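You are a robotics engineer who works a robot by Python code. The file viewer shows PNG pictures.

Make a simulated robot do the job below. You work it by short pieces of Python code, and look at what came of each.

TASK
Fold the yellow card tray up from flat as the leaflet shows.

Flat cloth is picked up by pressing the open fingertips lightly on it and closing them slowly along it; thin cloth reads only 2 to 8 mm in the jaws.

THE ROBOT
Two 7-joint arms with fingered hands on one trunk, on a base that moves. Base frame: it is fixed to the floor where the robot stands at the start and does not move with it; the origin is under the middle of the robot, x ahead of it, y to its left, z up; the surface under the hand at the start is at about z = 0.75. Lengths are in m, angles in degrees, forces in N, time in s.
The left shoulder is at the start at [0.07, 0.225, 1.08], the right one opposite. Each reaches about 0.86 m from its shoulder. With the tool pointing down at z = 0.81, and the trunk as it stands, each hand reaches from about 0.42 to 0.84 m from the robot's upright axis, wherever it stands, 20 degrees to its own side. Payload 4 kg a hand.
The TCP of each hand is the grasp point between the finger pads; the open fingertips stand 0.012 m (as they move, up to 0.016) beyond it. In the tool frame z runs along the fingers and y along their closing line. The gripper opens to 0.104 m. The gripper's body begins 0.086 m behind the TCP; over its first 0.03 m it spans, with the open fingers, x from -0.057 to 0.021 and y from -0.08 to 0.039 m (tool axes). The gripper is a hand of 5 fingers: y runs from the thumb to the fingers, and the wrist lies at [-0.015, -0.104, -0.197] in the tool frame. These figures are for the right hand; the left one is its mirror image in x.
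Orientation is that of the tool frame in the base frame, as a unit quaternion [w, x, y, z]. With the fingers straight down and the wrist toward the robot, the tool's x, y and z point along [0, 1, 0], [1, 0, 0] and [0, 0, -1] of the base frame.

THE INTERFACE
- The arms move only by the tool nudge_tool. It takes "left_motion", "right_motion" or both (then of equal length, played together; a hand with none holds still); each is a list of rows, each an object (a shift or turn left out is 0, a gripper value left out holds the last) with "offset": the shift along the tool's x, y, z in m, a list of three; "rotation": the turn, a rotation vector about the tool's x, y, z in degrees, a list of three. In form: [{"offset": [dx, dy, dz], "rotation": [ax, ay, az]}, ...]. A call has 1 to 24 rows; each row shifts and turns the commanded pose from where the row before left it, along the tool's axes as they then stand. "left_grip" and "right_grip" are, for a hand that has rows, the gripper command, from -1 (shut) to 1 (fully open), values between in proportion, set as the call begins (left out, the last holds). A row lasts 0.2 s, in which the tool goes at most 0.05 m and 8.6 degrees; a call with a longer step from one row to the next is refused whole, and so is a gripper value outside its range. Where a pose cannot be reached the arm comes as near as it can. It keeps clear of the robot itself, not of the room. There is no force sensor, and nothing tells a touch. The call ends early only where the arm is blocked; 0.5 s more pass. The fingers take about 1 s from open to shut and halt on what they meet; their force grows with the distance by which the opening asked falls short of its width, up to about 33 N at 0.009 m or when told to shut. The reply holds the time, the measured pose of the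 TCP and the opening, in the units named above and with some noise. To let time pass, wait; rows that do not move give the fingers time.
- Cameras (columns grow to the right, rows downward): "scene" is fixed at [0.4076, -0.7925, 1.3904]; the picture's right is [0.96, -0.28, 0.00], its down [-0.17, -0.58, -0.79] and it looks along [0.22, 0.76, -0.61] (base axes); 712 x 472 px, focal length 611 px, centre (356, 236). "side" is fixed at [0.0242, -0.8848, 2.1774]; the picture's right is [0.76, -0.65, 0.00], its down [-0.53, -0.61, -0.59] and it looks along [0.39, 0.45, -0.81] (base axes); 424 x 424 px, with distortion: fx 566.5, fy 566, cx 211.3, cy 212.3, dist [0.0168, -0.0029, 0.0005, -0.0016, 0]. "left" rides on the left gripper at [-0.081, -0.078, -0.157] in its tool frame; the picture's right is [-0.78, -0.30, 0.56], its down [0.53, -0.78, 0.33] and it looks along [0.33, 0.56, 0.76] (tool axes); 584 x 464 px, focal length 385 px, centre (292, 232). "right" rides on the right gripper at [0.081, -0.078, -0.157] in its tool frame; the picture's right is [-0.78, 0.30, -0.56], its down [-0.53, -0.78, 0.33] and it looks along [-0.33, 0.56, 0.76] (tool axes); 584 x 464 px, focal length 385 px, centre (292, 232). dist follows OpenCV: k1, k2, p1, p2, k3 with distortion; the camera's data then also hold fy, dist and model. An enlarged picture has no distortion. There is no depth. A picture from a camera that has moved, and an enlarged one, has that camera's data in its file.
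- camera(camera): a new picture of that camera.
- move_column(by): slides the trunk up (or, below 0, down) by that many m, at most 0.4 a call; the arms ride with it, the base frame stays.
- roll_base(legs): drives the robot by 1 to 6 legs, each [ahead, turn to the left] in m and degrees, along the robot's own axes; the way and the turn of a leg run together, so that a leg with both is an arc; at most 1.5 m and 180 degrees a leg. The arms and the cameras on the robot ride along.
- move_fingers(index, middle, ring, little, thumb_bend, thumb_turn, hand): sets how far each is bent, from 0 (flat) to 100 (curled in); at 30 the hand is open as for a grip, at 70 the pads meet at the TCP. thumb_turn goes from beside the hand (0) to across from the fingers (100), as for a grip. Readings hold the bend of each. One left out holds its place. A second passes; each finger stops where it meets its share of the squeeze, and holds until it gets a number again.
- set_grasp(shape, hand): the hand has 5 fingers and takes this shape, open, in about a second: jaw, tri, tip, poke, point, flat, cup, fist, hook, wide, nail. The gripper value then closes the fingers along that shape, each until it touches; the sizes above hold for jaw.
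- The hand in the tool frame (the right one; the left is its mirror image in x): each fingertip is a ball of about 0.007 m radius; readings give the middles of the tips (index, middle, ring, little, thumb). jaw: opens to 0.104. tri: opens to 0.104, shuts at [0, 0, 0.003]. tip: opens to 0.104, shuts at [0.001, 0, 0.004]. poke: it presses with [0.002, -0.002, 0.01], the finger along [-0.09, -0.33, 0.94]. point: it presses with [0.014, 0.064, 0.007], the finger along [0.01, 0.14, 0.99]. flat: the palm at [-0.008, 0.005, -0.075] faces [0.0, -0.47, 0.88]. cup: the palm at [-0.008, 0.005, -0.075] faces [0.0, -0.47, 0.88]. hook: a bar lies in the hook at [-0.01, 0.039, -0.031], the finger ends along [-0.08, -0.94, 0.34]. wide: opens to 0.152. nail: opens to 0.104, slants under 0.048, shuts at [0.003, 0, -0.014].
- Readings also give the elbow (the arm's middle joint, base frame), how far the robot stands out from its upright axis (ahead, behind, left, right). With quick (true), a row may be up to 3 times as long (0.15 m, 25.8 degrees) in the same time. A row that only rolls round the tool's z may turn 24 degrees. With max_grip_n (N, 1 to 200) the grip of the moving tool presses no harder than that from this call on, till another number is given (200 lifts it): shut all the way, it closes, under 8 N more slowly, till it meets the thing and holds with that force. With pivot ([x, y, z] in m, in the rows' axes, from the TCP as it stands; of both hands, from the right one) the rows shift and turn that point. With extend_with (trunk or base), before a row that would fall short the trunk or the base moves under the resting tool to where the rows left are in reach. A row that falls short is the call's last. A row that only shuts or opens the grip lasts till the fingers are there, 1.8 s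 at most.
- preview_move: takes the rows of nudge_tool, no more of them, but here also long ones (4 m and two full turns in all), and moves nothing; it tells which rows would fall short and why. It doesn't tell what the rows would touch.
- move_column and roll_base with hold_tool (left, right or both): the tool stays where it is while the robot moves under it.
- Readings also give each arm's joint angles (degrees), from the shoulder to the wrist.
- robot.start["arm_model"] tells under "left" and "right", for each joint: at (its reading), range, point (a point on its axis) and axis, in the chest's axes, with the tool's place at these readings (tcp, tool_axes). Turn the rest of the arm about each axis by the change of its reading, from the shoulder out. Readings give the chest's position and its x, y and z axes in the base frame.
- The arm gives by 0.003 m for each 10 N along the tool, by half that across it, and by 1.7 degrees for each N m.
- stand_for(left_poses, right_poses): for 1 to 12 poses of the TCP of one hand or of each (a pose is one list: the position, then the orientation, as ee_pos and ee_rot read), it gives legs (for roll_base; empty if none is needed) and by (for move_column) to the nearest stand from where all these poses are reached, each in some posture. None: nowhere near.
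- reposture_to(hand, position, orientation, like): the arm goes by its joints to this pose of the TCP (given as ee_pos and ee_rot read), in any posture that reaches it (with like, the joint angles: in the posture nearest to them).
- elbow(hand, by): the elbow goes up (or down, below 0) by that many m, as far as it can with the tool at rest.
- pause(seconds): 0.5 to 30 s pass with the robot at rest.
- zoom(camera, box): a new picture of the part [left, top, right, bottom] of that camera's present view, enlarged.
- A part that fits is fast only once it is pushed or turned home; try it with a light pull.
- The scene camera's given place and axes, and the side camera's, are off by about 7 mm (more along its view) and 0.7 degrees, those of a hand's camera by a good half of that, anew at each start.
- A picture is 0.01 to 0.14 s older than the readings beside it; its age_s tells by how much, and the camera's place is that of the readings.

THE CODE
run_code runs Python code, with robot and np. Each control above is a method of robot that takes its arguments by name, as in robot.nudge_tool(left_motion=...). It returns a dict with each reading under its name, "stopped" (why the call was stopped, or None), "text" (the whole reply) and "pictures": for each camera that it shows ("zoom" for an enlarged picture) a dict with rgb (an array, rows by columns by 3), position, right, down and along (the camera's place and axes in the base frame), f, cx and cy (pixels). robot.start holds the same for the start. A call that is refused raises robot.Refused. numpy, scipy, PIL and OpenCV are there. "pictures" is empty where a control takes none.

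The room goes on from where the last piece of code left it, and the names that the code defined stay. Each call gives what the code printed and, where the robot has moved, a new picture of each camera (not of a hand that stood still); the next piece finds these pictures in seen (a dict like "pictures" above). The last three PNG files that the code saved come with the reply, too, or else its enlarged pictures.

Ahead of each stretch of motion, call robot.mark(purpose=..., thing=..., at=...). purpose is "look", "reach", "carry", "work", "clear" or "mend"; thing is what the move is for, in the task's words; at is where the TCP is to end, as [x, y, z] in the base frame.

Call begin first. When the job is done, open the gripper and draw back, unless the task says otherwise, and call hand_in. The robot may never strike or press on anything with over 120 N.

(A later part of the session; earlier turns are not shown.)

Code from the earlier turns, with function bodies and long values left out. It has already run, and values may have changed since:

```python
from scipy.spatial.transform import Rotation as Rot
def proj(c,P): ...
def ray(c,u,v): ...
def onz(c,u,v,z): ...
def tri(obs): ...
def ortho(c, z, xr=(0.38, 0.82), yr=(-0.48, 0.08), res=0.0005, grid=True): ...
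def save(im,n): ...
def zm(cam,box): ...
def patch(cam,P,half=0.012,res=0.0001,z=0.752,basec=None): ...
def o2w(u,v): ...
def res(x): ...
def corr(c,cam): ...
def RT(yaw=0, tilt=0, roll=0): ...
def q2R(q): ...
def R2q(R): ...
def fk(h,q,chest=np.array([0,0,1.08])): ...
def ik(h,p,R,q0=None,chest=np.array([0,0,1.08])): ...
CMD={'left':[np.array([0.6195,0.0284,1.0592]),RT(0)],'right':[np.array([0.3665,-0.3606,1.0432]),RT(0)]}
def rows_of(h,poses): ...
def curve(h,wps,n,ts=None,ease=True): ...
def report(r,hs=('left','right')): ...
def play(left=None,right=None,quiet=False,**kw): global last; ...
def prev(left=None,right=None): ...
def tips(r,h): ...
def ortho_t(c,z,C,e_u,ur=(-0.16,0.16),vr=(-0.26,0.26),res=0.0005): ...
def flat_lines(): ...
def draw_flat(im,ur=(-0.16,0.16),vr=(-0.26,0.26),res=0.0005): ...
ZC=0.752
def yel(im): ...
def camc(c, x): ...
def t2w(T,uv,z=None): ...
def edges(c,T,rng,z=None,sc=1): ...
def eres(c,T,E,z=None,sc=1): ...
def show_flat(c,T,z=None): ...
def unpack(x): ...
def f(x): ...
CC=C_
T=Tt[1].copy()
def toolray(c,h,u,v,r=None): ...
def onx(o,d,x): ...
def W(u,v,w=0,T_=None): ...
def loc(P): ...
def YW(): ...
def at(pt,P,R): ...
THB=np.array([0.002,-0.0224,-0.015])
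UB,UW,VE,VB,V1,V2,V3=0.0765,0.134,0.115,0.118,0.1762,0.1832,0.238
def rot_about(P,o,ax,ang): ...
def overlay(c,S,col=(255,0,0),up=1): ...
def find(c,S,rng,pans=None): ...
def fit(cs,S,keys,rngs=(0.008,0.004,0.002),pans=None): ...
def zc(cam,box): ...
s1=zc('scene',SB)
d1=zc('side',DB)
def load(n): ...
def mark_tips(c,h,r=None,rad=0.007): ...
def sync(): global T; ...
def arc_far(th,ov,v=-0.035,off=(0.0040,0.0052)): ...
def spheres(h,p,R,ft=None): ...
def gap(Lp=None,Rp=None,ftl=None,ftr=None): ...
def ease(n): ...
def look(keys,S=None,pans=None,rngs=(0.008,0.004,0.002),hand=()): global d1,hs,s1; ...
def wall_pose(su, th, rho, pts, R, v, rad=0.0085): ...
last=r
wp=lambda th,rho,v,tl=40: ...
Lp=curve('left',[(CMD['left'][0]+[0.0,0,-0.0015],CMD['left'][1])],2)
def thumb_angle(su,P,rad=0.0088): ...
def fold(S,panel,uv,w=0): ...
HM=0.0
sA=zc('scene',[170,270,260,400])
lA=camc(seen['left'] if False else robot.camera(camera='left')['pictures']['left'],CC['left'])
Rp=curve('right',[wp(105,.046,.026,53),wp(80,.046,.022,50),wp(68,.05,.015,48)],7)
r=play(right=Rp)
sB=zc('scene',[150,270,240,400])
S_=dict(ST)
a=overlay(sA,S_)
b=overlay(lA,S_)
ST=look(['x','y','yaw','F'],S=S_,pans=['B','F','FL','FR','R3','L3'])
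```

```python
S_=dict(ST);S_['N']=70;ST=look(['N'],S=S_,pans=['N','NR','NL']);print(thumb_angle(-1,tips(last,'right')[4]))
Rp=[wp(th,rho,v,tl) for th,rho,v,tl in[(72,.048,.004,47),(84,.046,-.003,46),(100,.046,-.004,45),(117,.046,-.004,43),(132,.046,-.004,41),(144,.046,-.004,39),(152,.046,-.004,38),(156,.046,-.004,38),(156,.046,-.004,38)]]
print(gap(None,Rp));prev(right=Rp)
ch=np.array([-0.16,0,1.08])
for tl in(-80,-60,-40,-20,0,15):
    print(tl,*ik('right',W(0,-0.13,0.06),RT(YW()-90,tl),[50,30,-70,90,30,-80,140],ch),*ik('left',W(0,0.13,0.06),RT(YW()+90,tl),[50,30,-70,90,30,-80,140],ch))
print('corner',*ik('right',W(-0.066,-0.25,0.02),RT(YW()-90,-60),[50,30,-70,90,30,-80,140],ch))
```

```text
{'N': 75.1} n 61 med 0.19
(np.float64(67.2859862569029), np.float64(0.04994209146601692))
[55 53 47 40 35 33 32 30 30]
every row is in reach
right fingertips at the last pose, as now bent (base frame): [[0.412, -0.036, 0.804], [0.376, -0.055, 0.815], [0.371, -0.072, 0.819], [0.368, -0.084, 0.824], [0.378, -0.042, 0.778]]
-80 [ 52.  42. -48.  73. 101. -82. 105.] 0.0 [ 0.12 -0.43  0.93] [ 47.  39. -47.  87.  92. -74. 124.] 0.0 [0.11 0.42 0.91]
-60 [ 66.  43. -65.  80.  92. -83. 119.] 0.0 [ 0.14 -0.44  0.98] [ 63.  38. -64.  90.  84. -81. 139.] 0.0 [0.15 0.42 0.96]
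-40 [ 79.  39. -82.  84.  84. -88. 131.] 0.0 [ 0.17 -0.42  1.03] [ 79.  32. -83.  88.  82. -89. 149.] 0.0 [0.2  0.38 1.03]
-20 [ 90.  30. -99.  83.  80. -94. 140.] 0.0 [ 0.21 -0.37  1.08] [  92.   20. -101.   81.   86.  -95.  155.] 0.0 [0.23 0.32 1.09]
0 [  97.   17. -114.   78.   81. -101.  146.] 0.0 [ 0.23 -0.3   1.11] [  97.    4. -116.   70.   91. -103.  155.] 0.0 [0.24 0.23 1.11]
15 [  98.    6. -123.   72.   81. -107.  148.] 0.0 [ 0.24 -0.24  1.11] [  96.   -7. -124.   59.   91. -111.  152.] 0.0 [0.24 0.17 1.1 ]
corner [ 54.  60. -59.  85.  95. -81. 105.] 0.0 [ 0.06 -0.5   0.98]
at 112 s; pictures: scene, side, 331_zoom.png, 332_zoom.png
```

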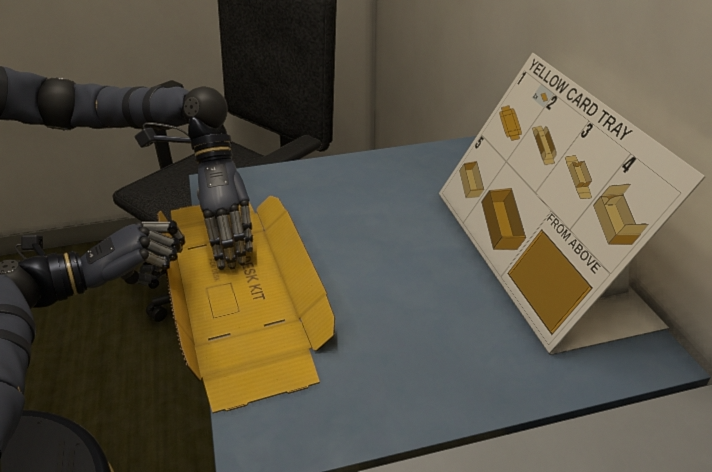

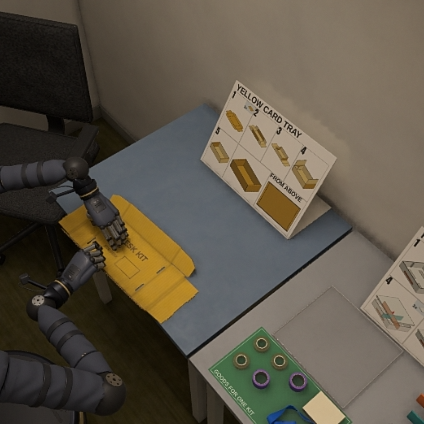

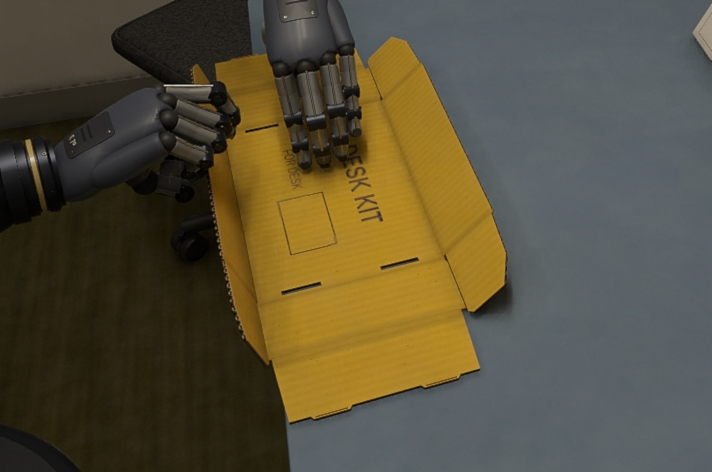

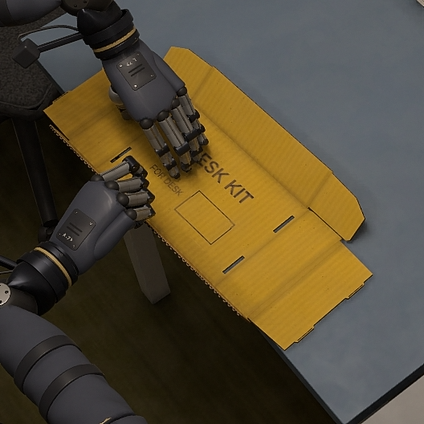

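```python
Rp=[wp(th,rho,v,tl) for th,rho,v,tl in[(72,.048,.006,47),(84,.046,.001,46),(100,.046,0,45),(117,.046,0,43),(132,.046,0,41),(143,.046,0,39),(149,.046,0,38),(151,.046,0,38)]]
robot.mark(purpose='work',thing='near long wall of the yellow card tray',at=list(Rp[-1][0]))
r=play(right=Rp)
sA=zc('scene',[170,270,260,400])
ST=look(['x','y','yaw'],pans=['B','F','FL','FR','R3','L3']);sync();print(thumb_angle(-1,tips(r,'right')[4]))
S_=dict(ST);S_['N']=150;a=overlay(sA,S_);b=overlay(hs['left'],S_)
save(a,'a.png');save(b,'b.png')
```

```text
t 114.3 stopped None
left [0.4058 0.0582 0.7622] err mm [ 3.5 -1.8 10.7] deg [-1.4 -1.2  0.5] bend [30.0, 30.0, 30.0, 30.0, 38.0, 97.0] q [56.5, 24.7, -55.5, 76.2, 85.6, -74.3, -53.4]
right [ 0.3969 -0.0343  0.7907] err mm [-4.2  2.5  8. ] deg [-0.  -0.1  0.3] bend [71.0, 93.0, 95.0, 96.0, 50.0, 100.0] q [55.9, 34.5, -90.2, 115.0, -19.6, -70.0, 90.3]
{'x': 0.4182, 'y': -0.0375, 'yaw': 4.9} n 274 med 0.08
(np.float64(136.8367387486308), np.float64(0.04908097900409079))
at 114 s; pictures: scene, right, side, a.png, b.png
```

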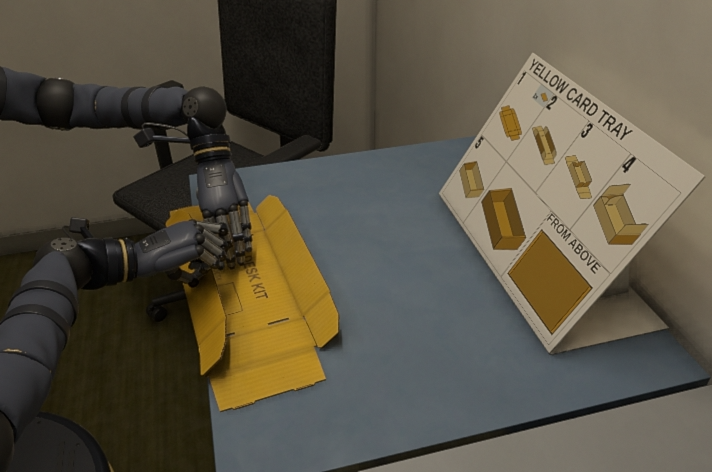

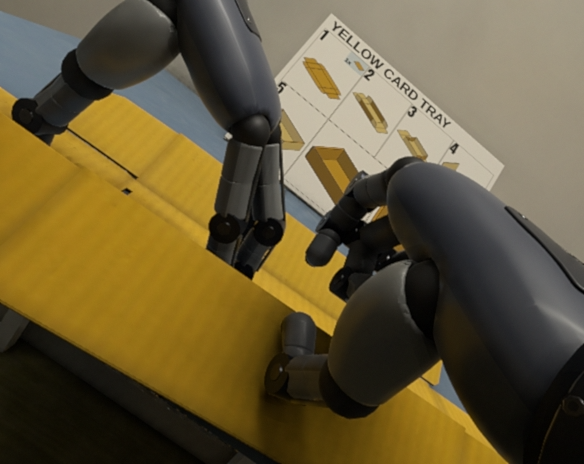

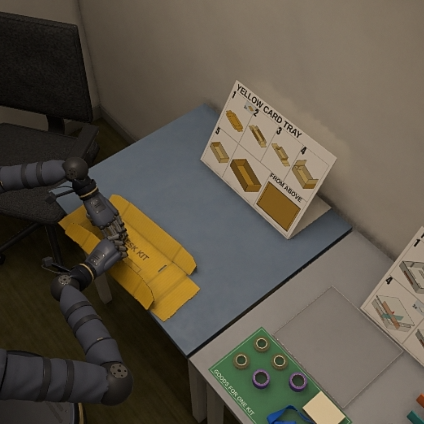

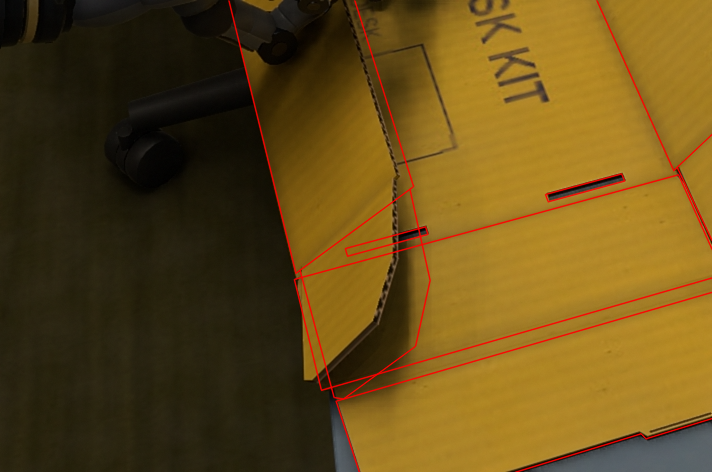

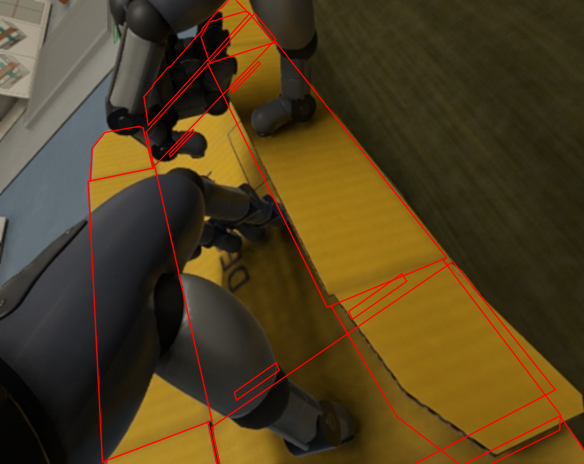

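```python
Rp=curve('right',[wp(130,.047,0,40),wp(100,.047,-.004,40),wp(76,.047,-.008,38),wp(66,.052,-.012,35),at(THB,W(-0.105,-0.02,0.085),RT(YW()+5,24))],11,ts=[.15,.4,.6,.72,1])
print(gap(None,Rp))
robot.mark(purpose='reach',thing='far long wall of the yellow card tray',at=list(W(0.06,0.0,0.05)))
r=play(right=Rp)
r=robot.set_grasp(shape='jaw',hand='right');last=r;print(r['right_fingertips'])
S_=dict(ST);S_.update(N=79,NR=-4,NL=-4)
ST=look(['x','y','yaw','F','N','NR','NL'],S=S_);sync()
save(overlay(zc('scene',[150,270,260,400]),ST),'a.png');save(overlay(hs['left'],ST),'b.png')
```

```text
[29 32 34 40 46 52 60 64 68 75 81]
t 117.0 stopped None
left [0.4068 0.058  0.7633] err mm [ 4.5 -2.  11.8] deg [-1.3 -0.8  0.2] bend [30.0, 30.0, 30.0, 30.0, 38.0, 97.0] q [56.5, 24.6, -55.6, 76.1, 85.7, -74.4, -53.6]
right [ 0.3421 -0.0622  0.8336] err mm [0.3 1.6 1.2] deg [ 0.  -0.5  0. ] bend [71.0, 93.0, 95.0, 96.0, 50.0, 100.0] q [61.7, 39.2, -84.5, 130.4, 4.8, -82.9, 81.0]
[[0.0062, 0.0548, 0.0047], [-0.0111, 0.0545, 0.004], [-0.0286, 0.0537, 0.0021], [-0.0436, 0.0486, -0.015], [0.0008, -0.057, 0.002]]
{'x': 0.4182, 'y': -0.0375, 'yaw': 4.9, 'F': 40.0, 'N': 74.9, 'NR': -1.0, 'NL': 4.2} n 352 med 0.1
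at 119 s; pictures: scene, right, side, a.png, b.png
```

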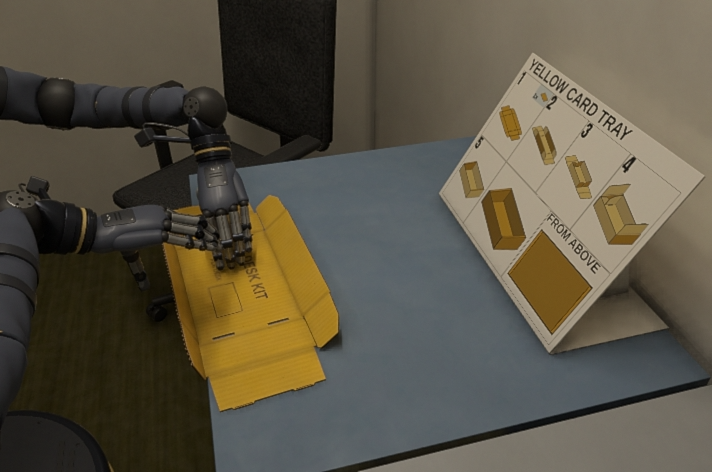

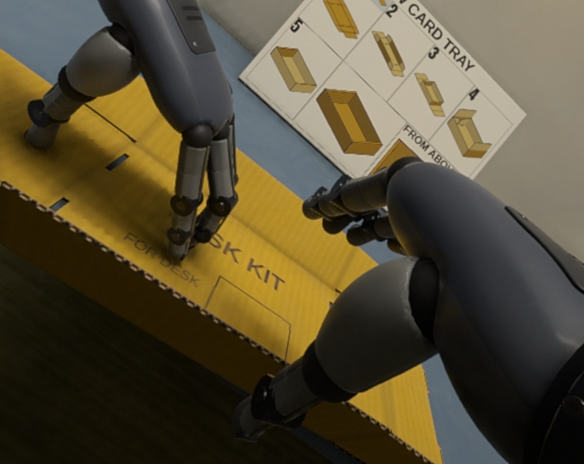

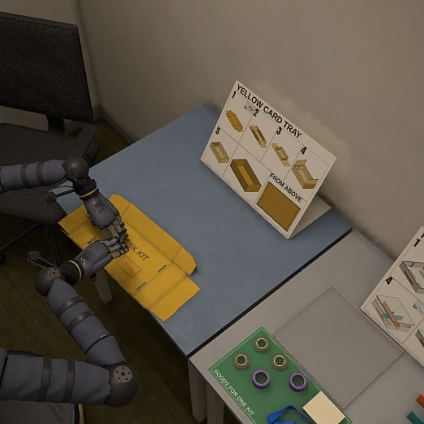

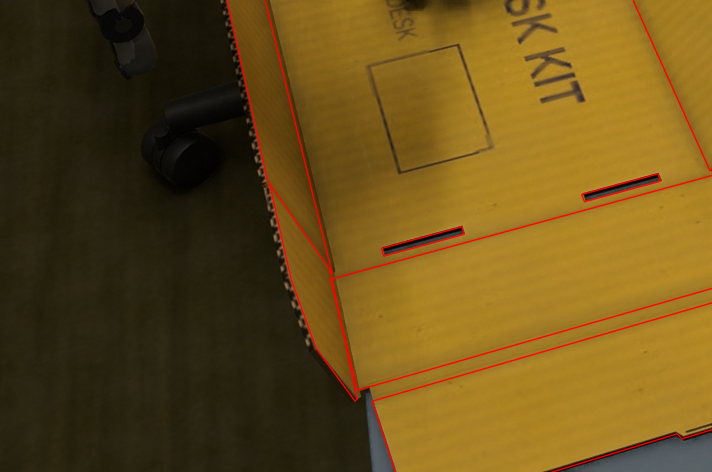

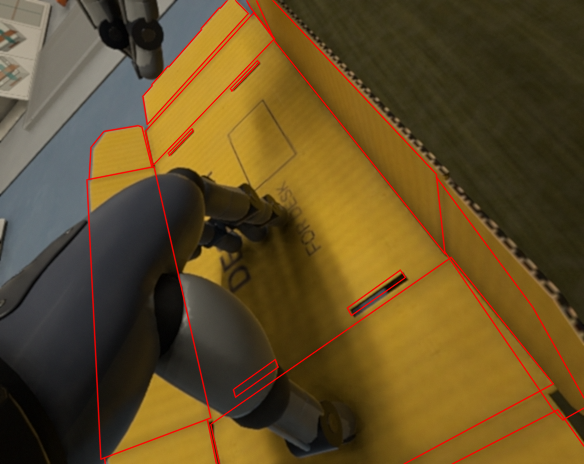

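```python
RJ=np.array(robot.start['right_fingertips']);Rj=RT(YW()-2,-25)
def wall_pose(su,th,rho,pts,R,v,rad=0.0097):
    t=np.radians(th);e_u=np.array([np.cos(T[2]),np.sin(T[2]),0]);z=np.array([0,0,1.])
    d=su*e_u*np.cos(t)+z*np.sin(t);n=-su*e_u*np.sin(t)+z*np.cos(t)
    q=np.atleast_2d(pts)@R.T;k=np.argmax(q@n);m=q.mean(0)
    return (W(su*UB,v,0)+d*rho-n*rad-(m+n*((q[k]-m)@n)),R)
Rp=curve('right',[at(RJ[1],W(0.075,-0.02,0.095),RT(YW(),0)),at(RJ[1],W(0.138,-0.012,0.06),RT(YW()-2,-20)),at(RJ[1],W(0.137,-0.008,0.027),Rj)],13,ts=[.42,.78,1])
L0=CMD['left'][0]
Ln=W(-0.020,0.098,0.0);RL=RT(-89.5)
Lp=curve('left',[(np.array([L0[0]+0.002,L0[1],0.769]),CMD['left'][1]),(Ln+[0,0,0.018],RL),(Ln+[0,0,-0.001],RL)],13,ts=[.28,.62,1])
Rq=[wall_pose(1,th,rho,RJ[:3],Rj,-0.006) for th,rho in[(36,.052),(44,.050),(54,.049),(66,.048),(78,.047),(88,.046),(95,.046),(98,.046)]]
print(gap(Lp,Rp),gap(Lp[-1:],Rq));prev(right=Rp+Rq);print(loc([p+R@RJ[4] for p,R in Rp]).T);print(loc([p+R@RJ[1] for p,R in Rp+Rq]).T)
```

```text
[52 41 31 26 32 48 33 22 22 21 19 17 16] [ 8  9 14 21 28 34 38 40]
every row is in reach
right fingertips at the last pose, as now bent (base frame): [[0.498, -0.019, 0.799], [0.499, -0.035, 0.798], [0.502, -0.052, 0.8], [0.509, -0.067, 0.819], [0.393, -0.03, 0.849]]
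[[-122.3 -109.8  -94.4  -76.6  -57.2  -36.6  -11.8   11.5   25.9   28.9   30.    30.8   31.3]
 [ -22.7  -20.8  -18.3  -15.4  -12.    -8.5   -5.1   -1.7    1.3    3.5    5.     5.9    6.3]
 [  60.5   67.9   76.2   84.6   92.2   98.4  101.8  102.8  102.4   99.1   91.9   84.4   78.5]]
[[-11.4   3.3  20.9  40.4  60.8  81.2 104.9 126.  137.2 138.  137.8 137.4 137.  124.3 119.1 112.9 104.3  95.5  87.8  82.3  79.9]
 [-24.6 -23.9 -23.1 -22.1 -20.9 -19.4 -17.1 -14.8 -12.8 -10.9  -9.4  -8.5  -8.   -5.3  -5.3  -5.3  -5.3  -5.3  -5.3  -5.3  -5.3]
 [102.1 103.1 103.2 101.8  98.6  93.2  85.1  75.   64.4  55.   44.6  34.7  27.   20.7  26.   32.5  38.7  42.7  44.4  45.6  45.8]]
at 121 s; pictures: scene, side
```

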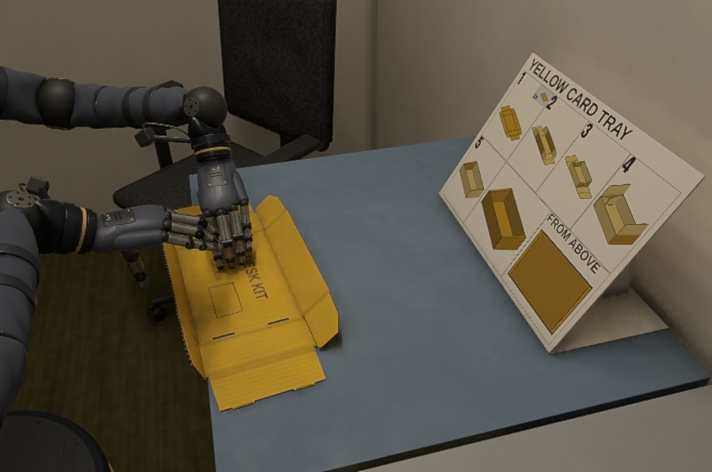

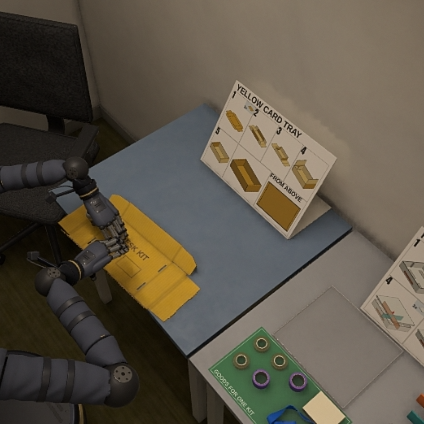

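```python
Rp=curve('right',[at(RJ[1],W(0.075,-0.028,0.098),RT(YW(),0)),at(RJ[1],W(0.138,-0.02,0.06),RT(YW()-2,-20)),at(RJ[1],W(0.135,-0.017,0.027),Rj)],13,ts=[.42,.78,1])
Rq=[wall_pose(1,th,rho,RJ[:3],Rj,v) for th,rho,v in[(36,.052,-.016),(44,.050,-.015),(54,.049,-.014),(66,.048,-.014),(78,.047,-.014),(88,.046,-.014),(95,.046,-.014),(98,.046,-.014)]]
print(gap(Lp,Rp+Rq))
robot.mark(purpose='work',thing='far long wall of the yellow card tray',at=list(Rq[-1][0]))
r=play(left=Lp,right=Rp+Rq)
S_=dict(ST);S_.update(F=90)
ST=look(['x','y','yaw'],S=S_,pans=['B','N','NL','NR','R3','L3'],rngs=(0.015,0.008,0.004,0.002));sync()
print(loc(tips(r,'left')),loc(tips(r,'right')),[thumb_angle(1,p,0.0097) for p in tips(r,'right')[:3]])
save(overlay(s1,ST),'a.png');save(overlay(hs['left'],ST),'b.png')
```

```text
[53 44 35 32 38 53 41 30 29 28 26 24 23 17 18 20 26 33 38 42 44]
t 125.4 stopped None
left [0.3918 0.06   0.7624] err mm [ 1.9  1.6 11.4] deg [-1.7 -0.7 -0.3] bend [30.0, 30.0, 30.0, 30.0, 38.0, 97.0] q [55.4, 26.8, -56.2, 80.9, 85.6, -73.1, -50.4]
right [ 0.4487 -0.0364  0.827 ] err mm [ 1.9 -0.1  1. ] deg [-0.2 -0.2  0. ] bend [30.0, 29.0, 30.0, 31.0, 30.0, 97.0] q [77.0, 13.0, -72.7, 66.9, 63.7, -90.0, 47.6]
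{'x': 0.4174, 'y': -0.0386, 'yaw': 4.5} n 191 med 0.11
[[-28.   41.7   9.3]
 [-11.5  39.4   8.6]
 [  5.8  38.6  11.8]
 [ 20.3  41.1  31.6]
 [-13.5 158.8   7.2]] [[ 83.8   4.1  47.8]
 [ 83.6 -13.2  47.1]
 [ 84.4 -29.8  50.1]
 [ 90.3 -45.1  68.6]
 [-23.8   1.4  99.3]] [(np.float64(92.81488424789816), np.float64(0.049590246016731954)), (np.float64(93.09483099641581), np.float64(0.048868522588676654)), (np.float64(92.01428225381503), np.float64(0.051954138429965324))]
at 125 s; pictures: scene, right, left, side, a.png, b.png
```

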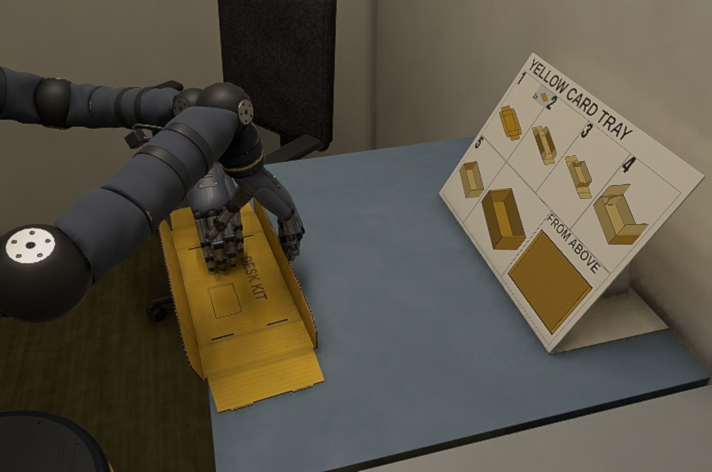

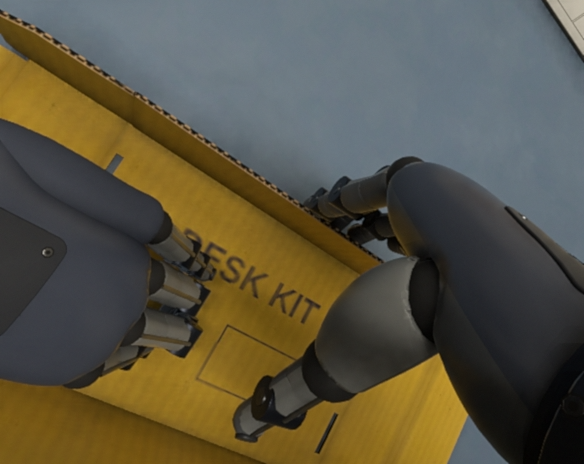

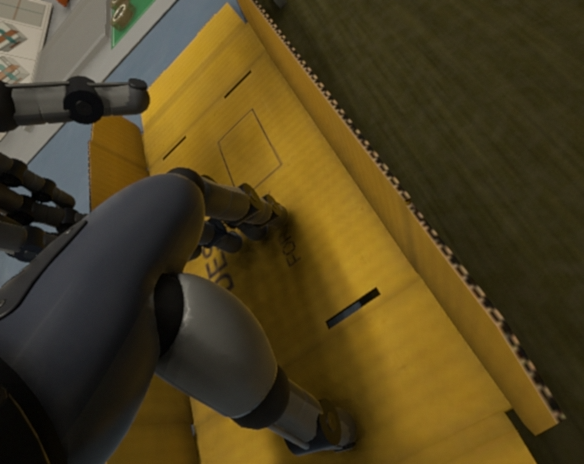

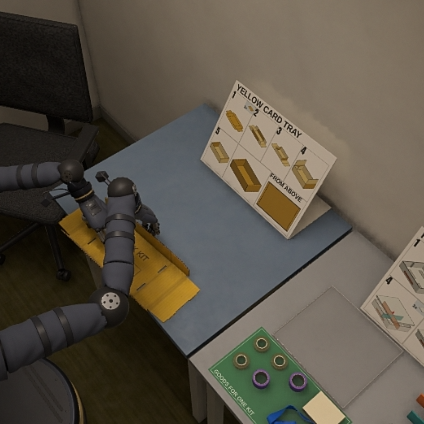

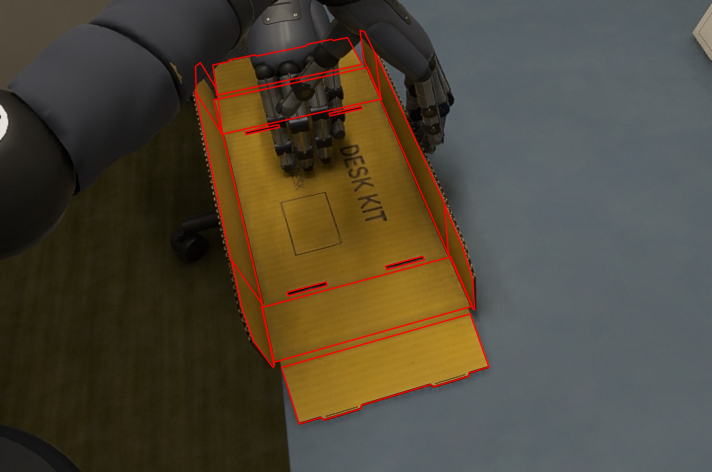

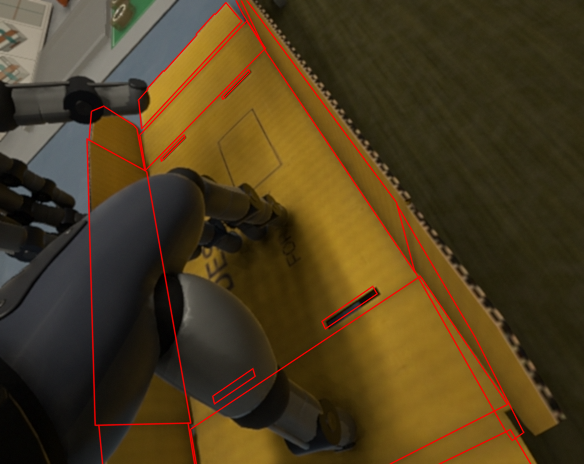

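```python
Tsave=T.copy();piv=W(-0.0135,0.159,0);L0=[CMD['left'][0].copy(),CMD['left'][1].copy()]
def turned(pose,ang,piv):
    Q=Rot.from_euler('z',ang,degrees=True).as_matrix();return (piv+Q@(pose[0]-piv),Q@pose[1])
Lp=[];Rp=[]
for s_,th in zip(ease(6),(101,104,107,110,112,113)):
    Lp.append(turned(L0,-5.4*s_,piv));Rp.append(turned(wall_pose(1,th,.045,RJ[:3],Rj,-.014),-5.4*s_,piv))
robot.mark(purpose='work',thing='far long wall of the yellow card tray',at=list(Rp[-1][0]))
r=play(left=Lp,right=Rp)
S_=dict(ST);S_.update(F=108,x=ST['x']-0.01,yaw=0.5,NL=-3)
ST=look(['x','y','yaw'],S=S_,pans=['B','N','NR','R3','L3'],rngs=(0.015,0.008,0.004,0.002));sync()
print(loc(tips(r,'left')),loc(tips(r,'right')),[thumb_angle(1,p,0.0097) for p in tips(r,'right')[:3]])
print('table edge at u',loc([[0.3635+0.024*y,y,0.75] for y in (-0.27,-0.04,0.19)]))
save(overlay(s1,ST),'a.png')
```

```text
t 127.1 stopped None
left [0.3869 0.0567 0.7633] err mm [ 2.7 -2.2 12.3] deg [-1.5 -0.5 -0.1] bend [30.0, 29.0, 30.0, 30.0, 38.0, 97.0] q [56.1, 25.8, -56.5, 79.3, 87.6, -75.8, -55.4]
right [ 0.421  -0.0397  0.8259] err mm [1.7 2.6 1.3] deg [ 0.  -0.6 -0. ] bend [33.0, 30.0, 30.0, 31.0, 30.0, 97.0] q [75.1, 17.1, -72.2, 77.4, 62.2, -92.9, 58.3]
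{'x': 0.4064, 'y': -0.0434, 'yaw': 0.3} n 178 med 0.12
[[-30.2  41.7   9.9]
 [-12.5  37.8   9.5]
 [  3.5  38.   12.4]
 [ 18.   40.2  32.2]
 [-14.7 157.4   9. ]] [[ 65.7   7.6  47.5]
 [ 65.8  -9.6  46. ]
 [ 67.1 -27.1  49.5]
 [ 72.7 -42.5  67.8]
 [-40.7   6.3  97.8]] [(np.float64(113.69321752172158), np.float64(0.04993197873106973)), (np.float64(114.30961035502779), np.float64(0.04844638789424863)), (np.float64(111.32587863110842), np.float64(0.05161320083079522))]
table edge at u [[ -50.5 -226.4   -2. ]
 [ -43.8    3.6   -2. ]
 [ -37.1  233.6   -2. ]]
at 127 s; pictures: scene, right, left, side, a.png
```

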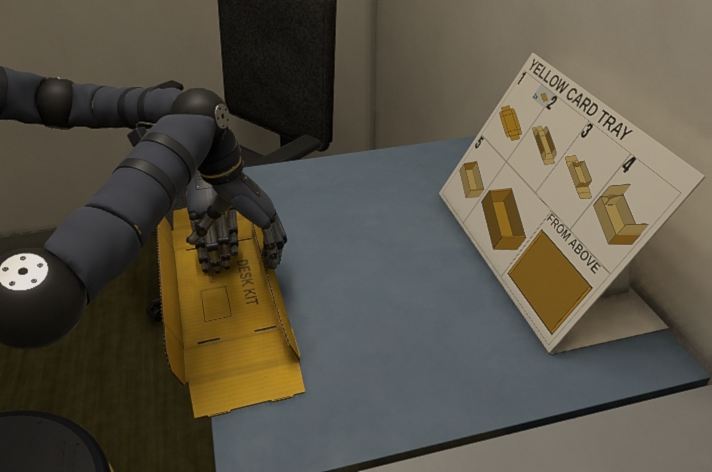

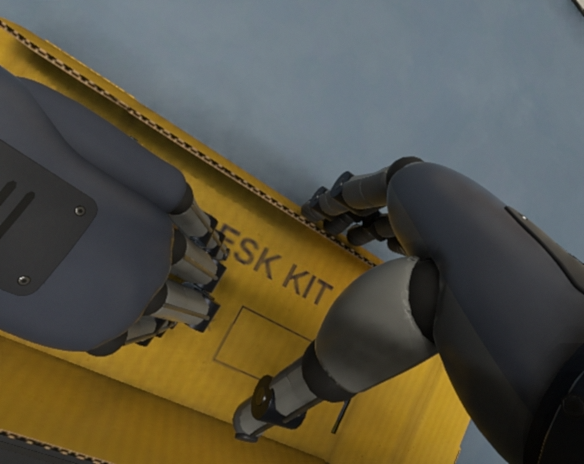

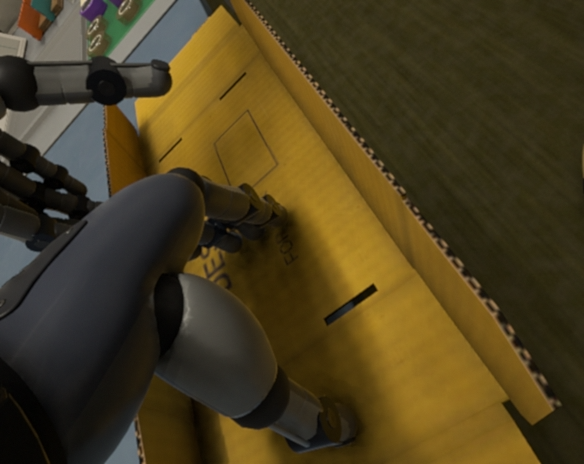

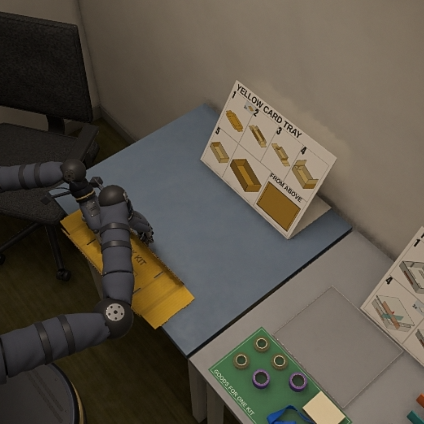

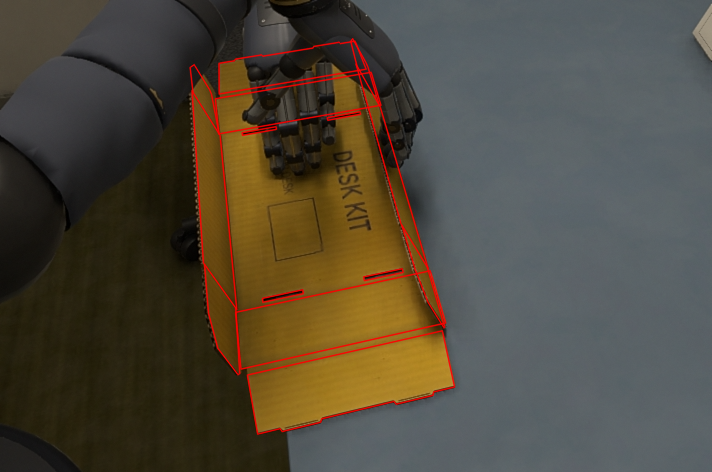

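```python
piv=W(-0.0147,0.157,0);L0=[CMD['left'][0].copy(),CMD['left'][1].copy()];Rj=RT(YW()-2,-25)
Lp=[];Rp=[]
for s_,th in zip((.3,.65,.9,1,1,1),(119,124,129,134,138,139.5)):
    Lp.append(turned(L0,-1.8*s_,piv));Rp.append(turned(wall_pose(1,th,.045,RJ[:3],Rj,-.011),-1.8*s_,piv))
robot.mark(purpose='work',thing='far long wall of the yellow card tray',at=list(Rp[-1][0]))
r=play(left=Lp,right=Rp)
S_=dict(ST);S_.update(F=135,x=ST['x']-0.003,yaw=-1)
ST=look(['x','y','yaw'],S=S_,pans=['B','N','NR','R3','L3']);sync()
print([thumb_angle(1,p,0.0097) for p in tips(r,'right')[:3]]);a=overlay(s1,ST)
def ear_pose(su,sv,th,ph,pt,R,e=0.052,s=0.032,rad=0.0097):
    t=np.radians(th);f=np.radians(ph);dw=np.array([su*np.cos(t),0,np.sin(t)]);nw=np.array([-su*np.sin(t),0,np.cos(t)]);vv=np.array([0,sv,0.])
    P=np.array([su*UB,sv*VE,0])+s*dw+e*(np.cos(f)*vv+np.sin(f)*nw)-rad*(np.cos(f)*nw-np.sin(f)*vv)
    return at(pt,W(*P),R)
Rj=RT(YW()-2,-25);Re=RT(YW(),-22)
Rp=curve('right',[wall_pose(1,115,.046,RJ[:3],Rj,-.013),wall_pose(1,85,.046,RJ[:3],Rj,-.018),wall_pose(1,64,.046,RJ[:3],Rj,-.035),at(RJ[0],W(0.118,-0.11,0.032),Re),ear_pose(1,-1,73,-14,RJ[0],Re)],14,ts=[.17,.36,.52,.78,1])
print(gap(None,Rp))
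robot.mark(purpose='reach',thing='far right ear of the yellow card tray',at=list(Rp[-1][0]))
r=play(right=Rp)
S_=dict(ST);S_.update(F=74)
ST=look(['x','y','yaw','F','N','FR','NR'],S=S_);sync()
print('table edge at u',loc([[0.3635+0.024*y,y,0.75] for y in (-0.27,-0.04,0.19)]))
save(np.vstack([a,overlay(s1,ST)]),'a.png');save(overlay(d1,ST,up=2),'b.png')
```

```text
t 128.9 stopped None
left [0.3842 0.0551 0.7623] err mm [ 1.7 -4.  11.3] deg [-1.3 -0.7  0.3] bend [30.0, 29.0, 30.0, 30.0, 38.0, 97.0] q [56.2, 25.6, -56.6, 79.1, 87.9, -76.5, -56.6]
right [ 0.4011 -0.0411  0.8189] err mm [2.1 0.9 2.3] deg [-0.1 -0.7 -0.1] bend [35.0, 30.0, 30.0, 31.0, 30.0, 97.0] q [73.4, 18.9, -72.3, 83.0, 61.4, -94.1, 62.7]
{'x': 0.4015, 'y': -0.0441, 'yaw': -1.3} n 151 med 0.12
[(np.float64(135.75899761018508), np.float64(0.05250469026667999)), (np.float64(134.1075363515603), np.float64(0.04792381975594183)), (np.float64(130.0748322689513), np.float64(0.05022043906618101))]
[ 30  34  40  48  45  42  45  64 100 133 154 169 173 176]
t 132.3 stopped None
left [0.385  0.0562 0.7633] err mm [ 2.5 -2.9 12.3] deg [-1.6 -0.6  0.4] bend [30.0, 30.0, 30.0, 30.0, 38.0, 97.0] q [56.2, 25.7, -56.4, 79.3, 88.0, -76.3, -56.4]
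right [ 0.4534 -0.2126  0.801 ] err mm [ 1.6  1.5 -0.2] deg [-0.   0.   0.3] bend [30.0, 30.0, 30.0, 31.0, 30.0, 97.0] q [72.1, 36.6, -70.3, 78.3, 64.4, -83.9, 39.9]
{'x': 0.4015, 'y': -0.044, 'yaw': -1.3, 'F': 68.8, 'N': 74.2, 'FR': -0.1, 'NR': -0.2} n 198 med 0.15
table edge at u [[ -39.4 -226.9   -2. ]
 [ -39.1    3.1   -2. ]
 [ -38.8  233.2   -2. ]]
at 132 s; pictures: scene, right, side, a.png, b.png
```

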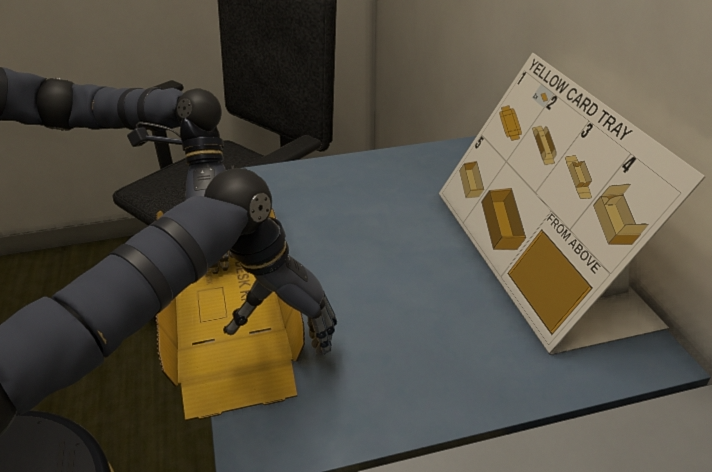

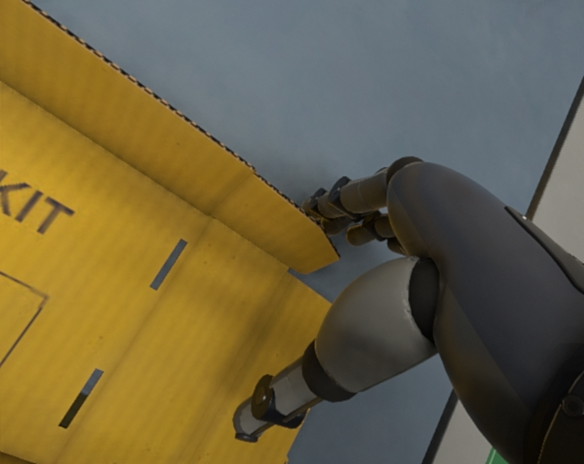

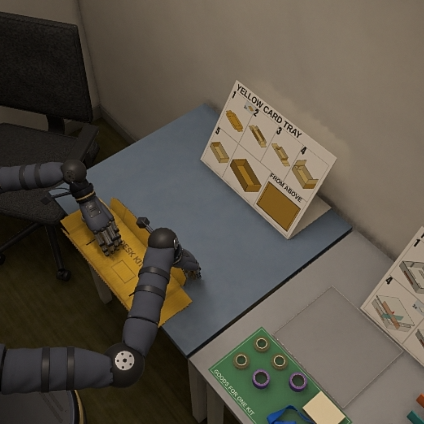

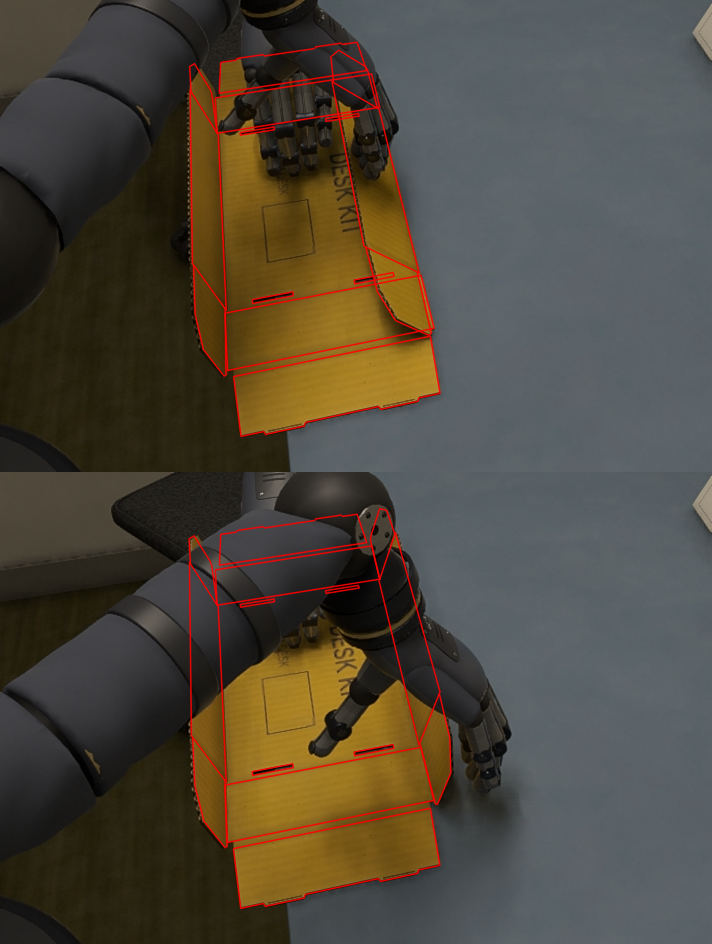

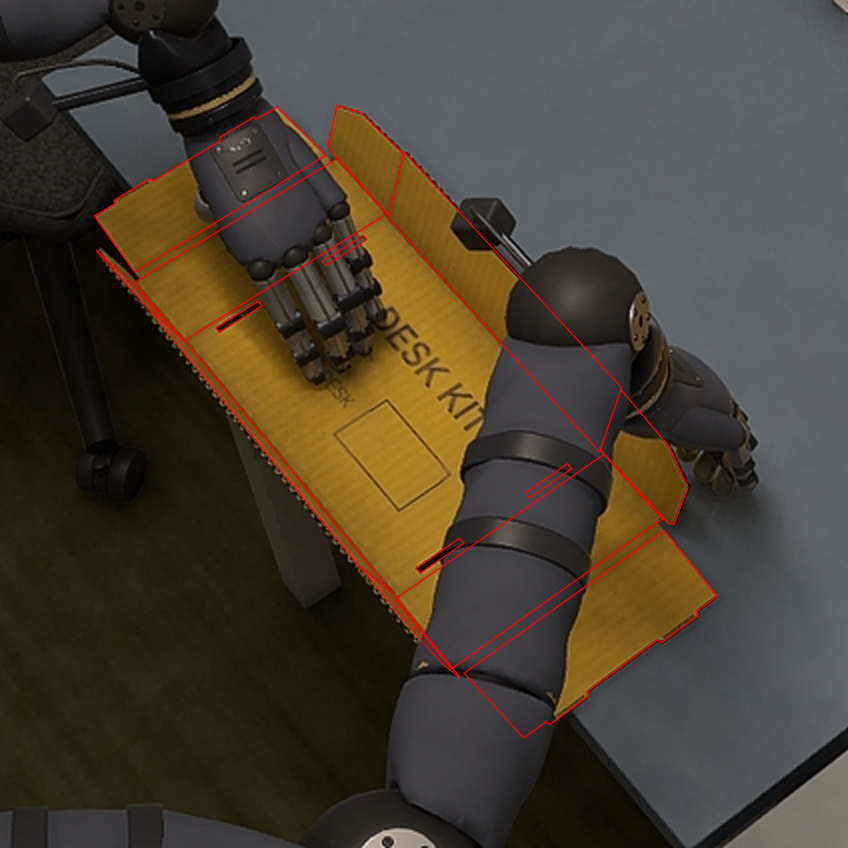

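```python
Re=RT(YW(),-22)
Rp=[ear_pose(1,-1,70,ph,RJ[0],Re,0.051,0.029) for ph in(-6,8,26,46,68,90,109,124,134,139)]
print(gap(None,Rp))
robot.mark(purpose='work',thing='far right ear of the yellow card tray',at=list(Rp[-1][0]))
r=play(right=Rp)
S_=dict(ST);S_.update(FR=132,F=71)
ST=look(['x','y','yaw'],S=S_,pans=['B','N','NR','R3','L3']);sync()
a=overlay(hs['right'],ST);a2=overlay(s1,ST);print(loc(tips(r,'right'))[0],r['right_fingertips'][0])
Re2=RT(YW(),-5)
Rp=curve('right',[ear_pose(1,-1,70,105,RJ[0],Re,0.051,0.029),ear_pose(1,-1,70,66,RJ[0],Re,0.051,0.029),at(RJ[0],W(0.025,-0.18,0.04),Re),at(RJ[0],W(-0.06,-0.204,0.036),RT(YW(),-14)),at(RJ[0],W(-0.104,-0.2,0.03),RT(YW(),-7)),ear_pose(-1,-1,74,-12,RJ[0],Re2,0.051,0.029)],16,ts=[.14,.3,.46,.7,.86,1])
prev(right=Rp);print(loc([p+R@RJ[0] for p,R in Rp]).T);print(loc([p+R@RJ[4] for p,R in Rp]).T)
save(a,'a.png');save(a2,'b.png')
```

```text
[175 179 183 183 166 146 129 117 111 108]
t 134.8 stopped None
left [0.384  0.0556 0.7621] err mm [ 1.5 -3.5 11.1] deg [-1.6 -0.6  0.2] bend [30.0, 31.0, 30.0, 30.0, 38.0, 97.0] q [56.1, 25.7, -56.4, 79.2, 88.1, -76.3, -56.7]
right [ 0.3934 -0.1307  0.82  ] err mm [-1.3  1.9  1.8] deg [-0.1 -0.1  0.2] bend [30.0, 30.0, 30.0, 31.0, 30.0, 97.0] q [71.8, 33.3, -71.1, 93.1, 62.5, -91.1, 56.3]
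{'x': 0.4016, 'y': -0.044, 'yaw': -1.3} n 169 med 0.17
[ 46.2 -80.1  44. ] [0.0067, 0.0576, 0.0027]
every row is in reach
right fingertips at the last pose, as now bent (base frame): [[0.292, -0.203, 0.774], [0.296, -0.22, 0.774], [0.296, -0.237, 0.778], [0.295, -0.252, 0.797], [0.178, -0.207, 0.786]]
[[  43.9   40.    37.8   40.    45.1   44.7   33.    15.5  -14.3  -46.7  -72.8  -96.4 -104.  -104.  -104.  -103.8]
 [ -89.6  -98.4 -109.3 -122.1 -136.7 -153.6 -172.6 -185.5 -196.1 -202.9 -204.  -202.5 -199.3 -189.  -175.1 -162.9]
 [  42.7   44.1   44.9   44.3   42.6   41.4   40.6   40.2   39.2   37.1   35.    32.    29.4   26.4   24.    22.3]]
[[ -64.6  -68.6  -70.8  -68.5  -63.5  -63.9  -75.5  -94.1 -125.8 -159.8 -187.4 -212.3 -220.7 -220.9 -221.  -220.9]
 [ -95.  -103.8 -114.7 -127.5 -142.1 -159.  -178.1 -191.  -201.5 -208.3 -209.4 -207.9 -204.7 -194.4 -180.5 -168.3]
 [  88.2   89.6   90.4   89.8   88.1   86.9   86.1   83.2   76.9   69.6   61.7   52.6   45.    40.4   36.8   34.1]]
at 135 s; pictures: scene, right, side, a.png, b.png
```

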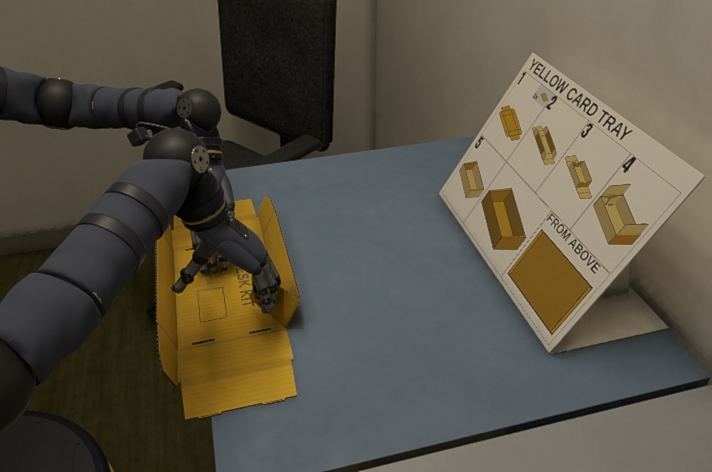

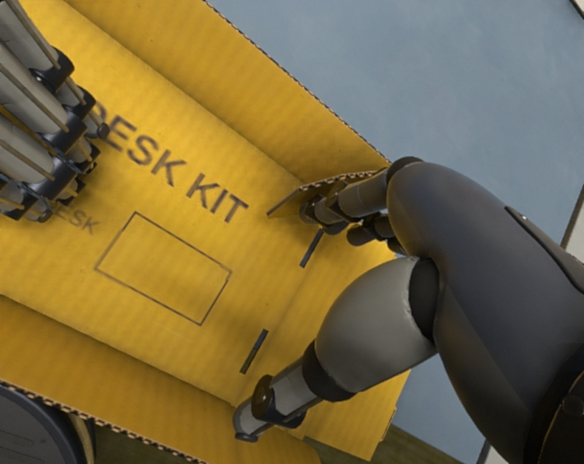

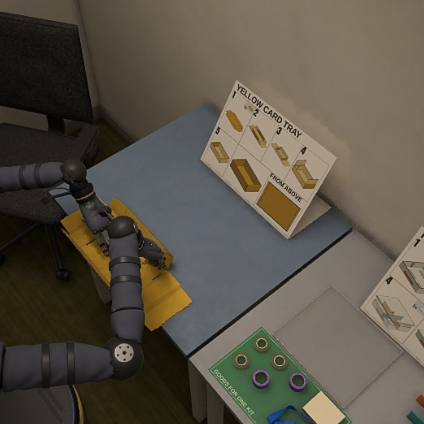

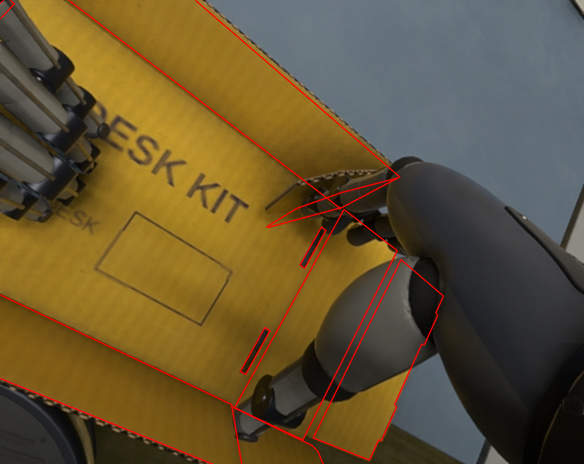

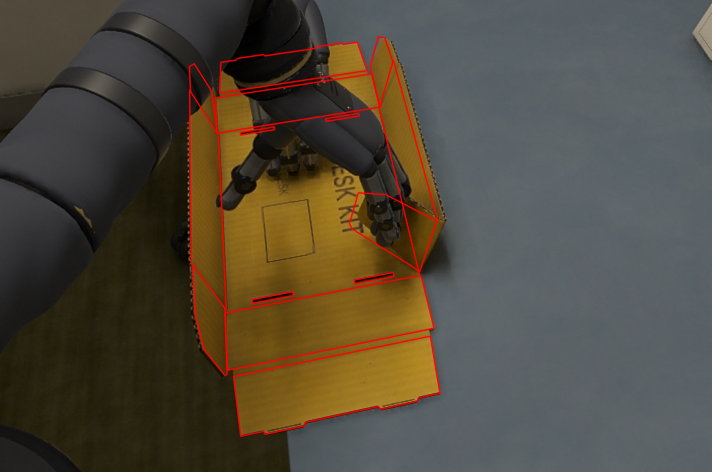

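```python
robot.mark(purpose='reach',thing='near right ear of the yellow card tray',at=list(Rp[-1][0]))
r=play(right=Rp,quiet=True)
S_=dict(ST);S_.update(FR=70,F=69);ST=look(['x','y','yaw'],S=S_,pans=['B','R3','L3']);sync()
a=overlay(zc('scene',[140,260,330,420]),ST)
Rp=[ear_pose(-1,-1,74,ph,RJ[0],Re2,0.051,0.029) for ph in(-4,10,27,47,68,90,109,124,134,138)]
print(gap(None,Rp))
if not r['stopped']:
    robot.mark(purpose='work',thing='near right ear of the yellow card tray',at=list(Rp[-1][0]))
    r=play(right=Rp)
    S_=dict(ST);S_.update(NR=136)
    ST=look(['x','y','yaw'],S=S_,pans=['B','R3','L3']);sync()
    save(np.vstack([a,overlay(zc('scene',[140,260,330,420]),ST)]),'a.png');save(overlay(hs['right'],ST),'b.png')
```

```text
{'x': 0.4015, 'y': -0.0416, 'yaw': -1.6} n 147 med 0.13
[204 203 198 187 170 150 134 123 118 116]
t 141.8 stopped None
left [0.3851 0.0579 0.7631] err mm [ 2.6 -1.2 12.1] deg [-1.2 -0.6  0.3] bend [30.0, 30.0, 30.0, 30.0, 38.0, 97.0] q [56.3, 25.8, -56.6, 79.1, 87.9, -76.6, -56.6]
right [ 0.2967 -0.1256  0.8002] err mm [0.3 2.8 0.5] deg [-0.1 -0.2  0.1] bend [35.0, 30.0, 30.0, 31.0, 30.0, 97.0] q [61.2, 43.6, -73.5, 127.4, 39.5, -92.9, 77.5]
{'x': 0.4014, 'y': -0.0417, 'yaw': -1.6} n 137 med 0.15
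at 142 s; pictures: scene, right, side, a.png, b.png
```

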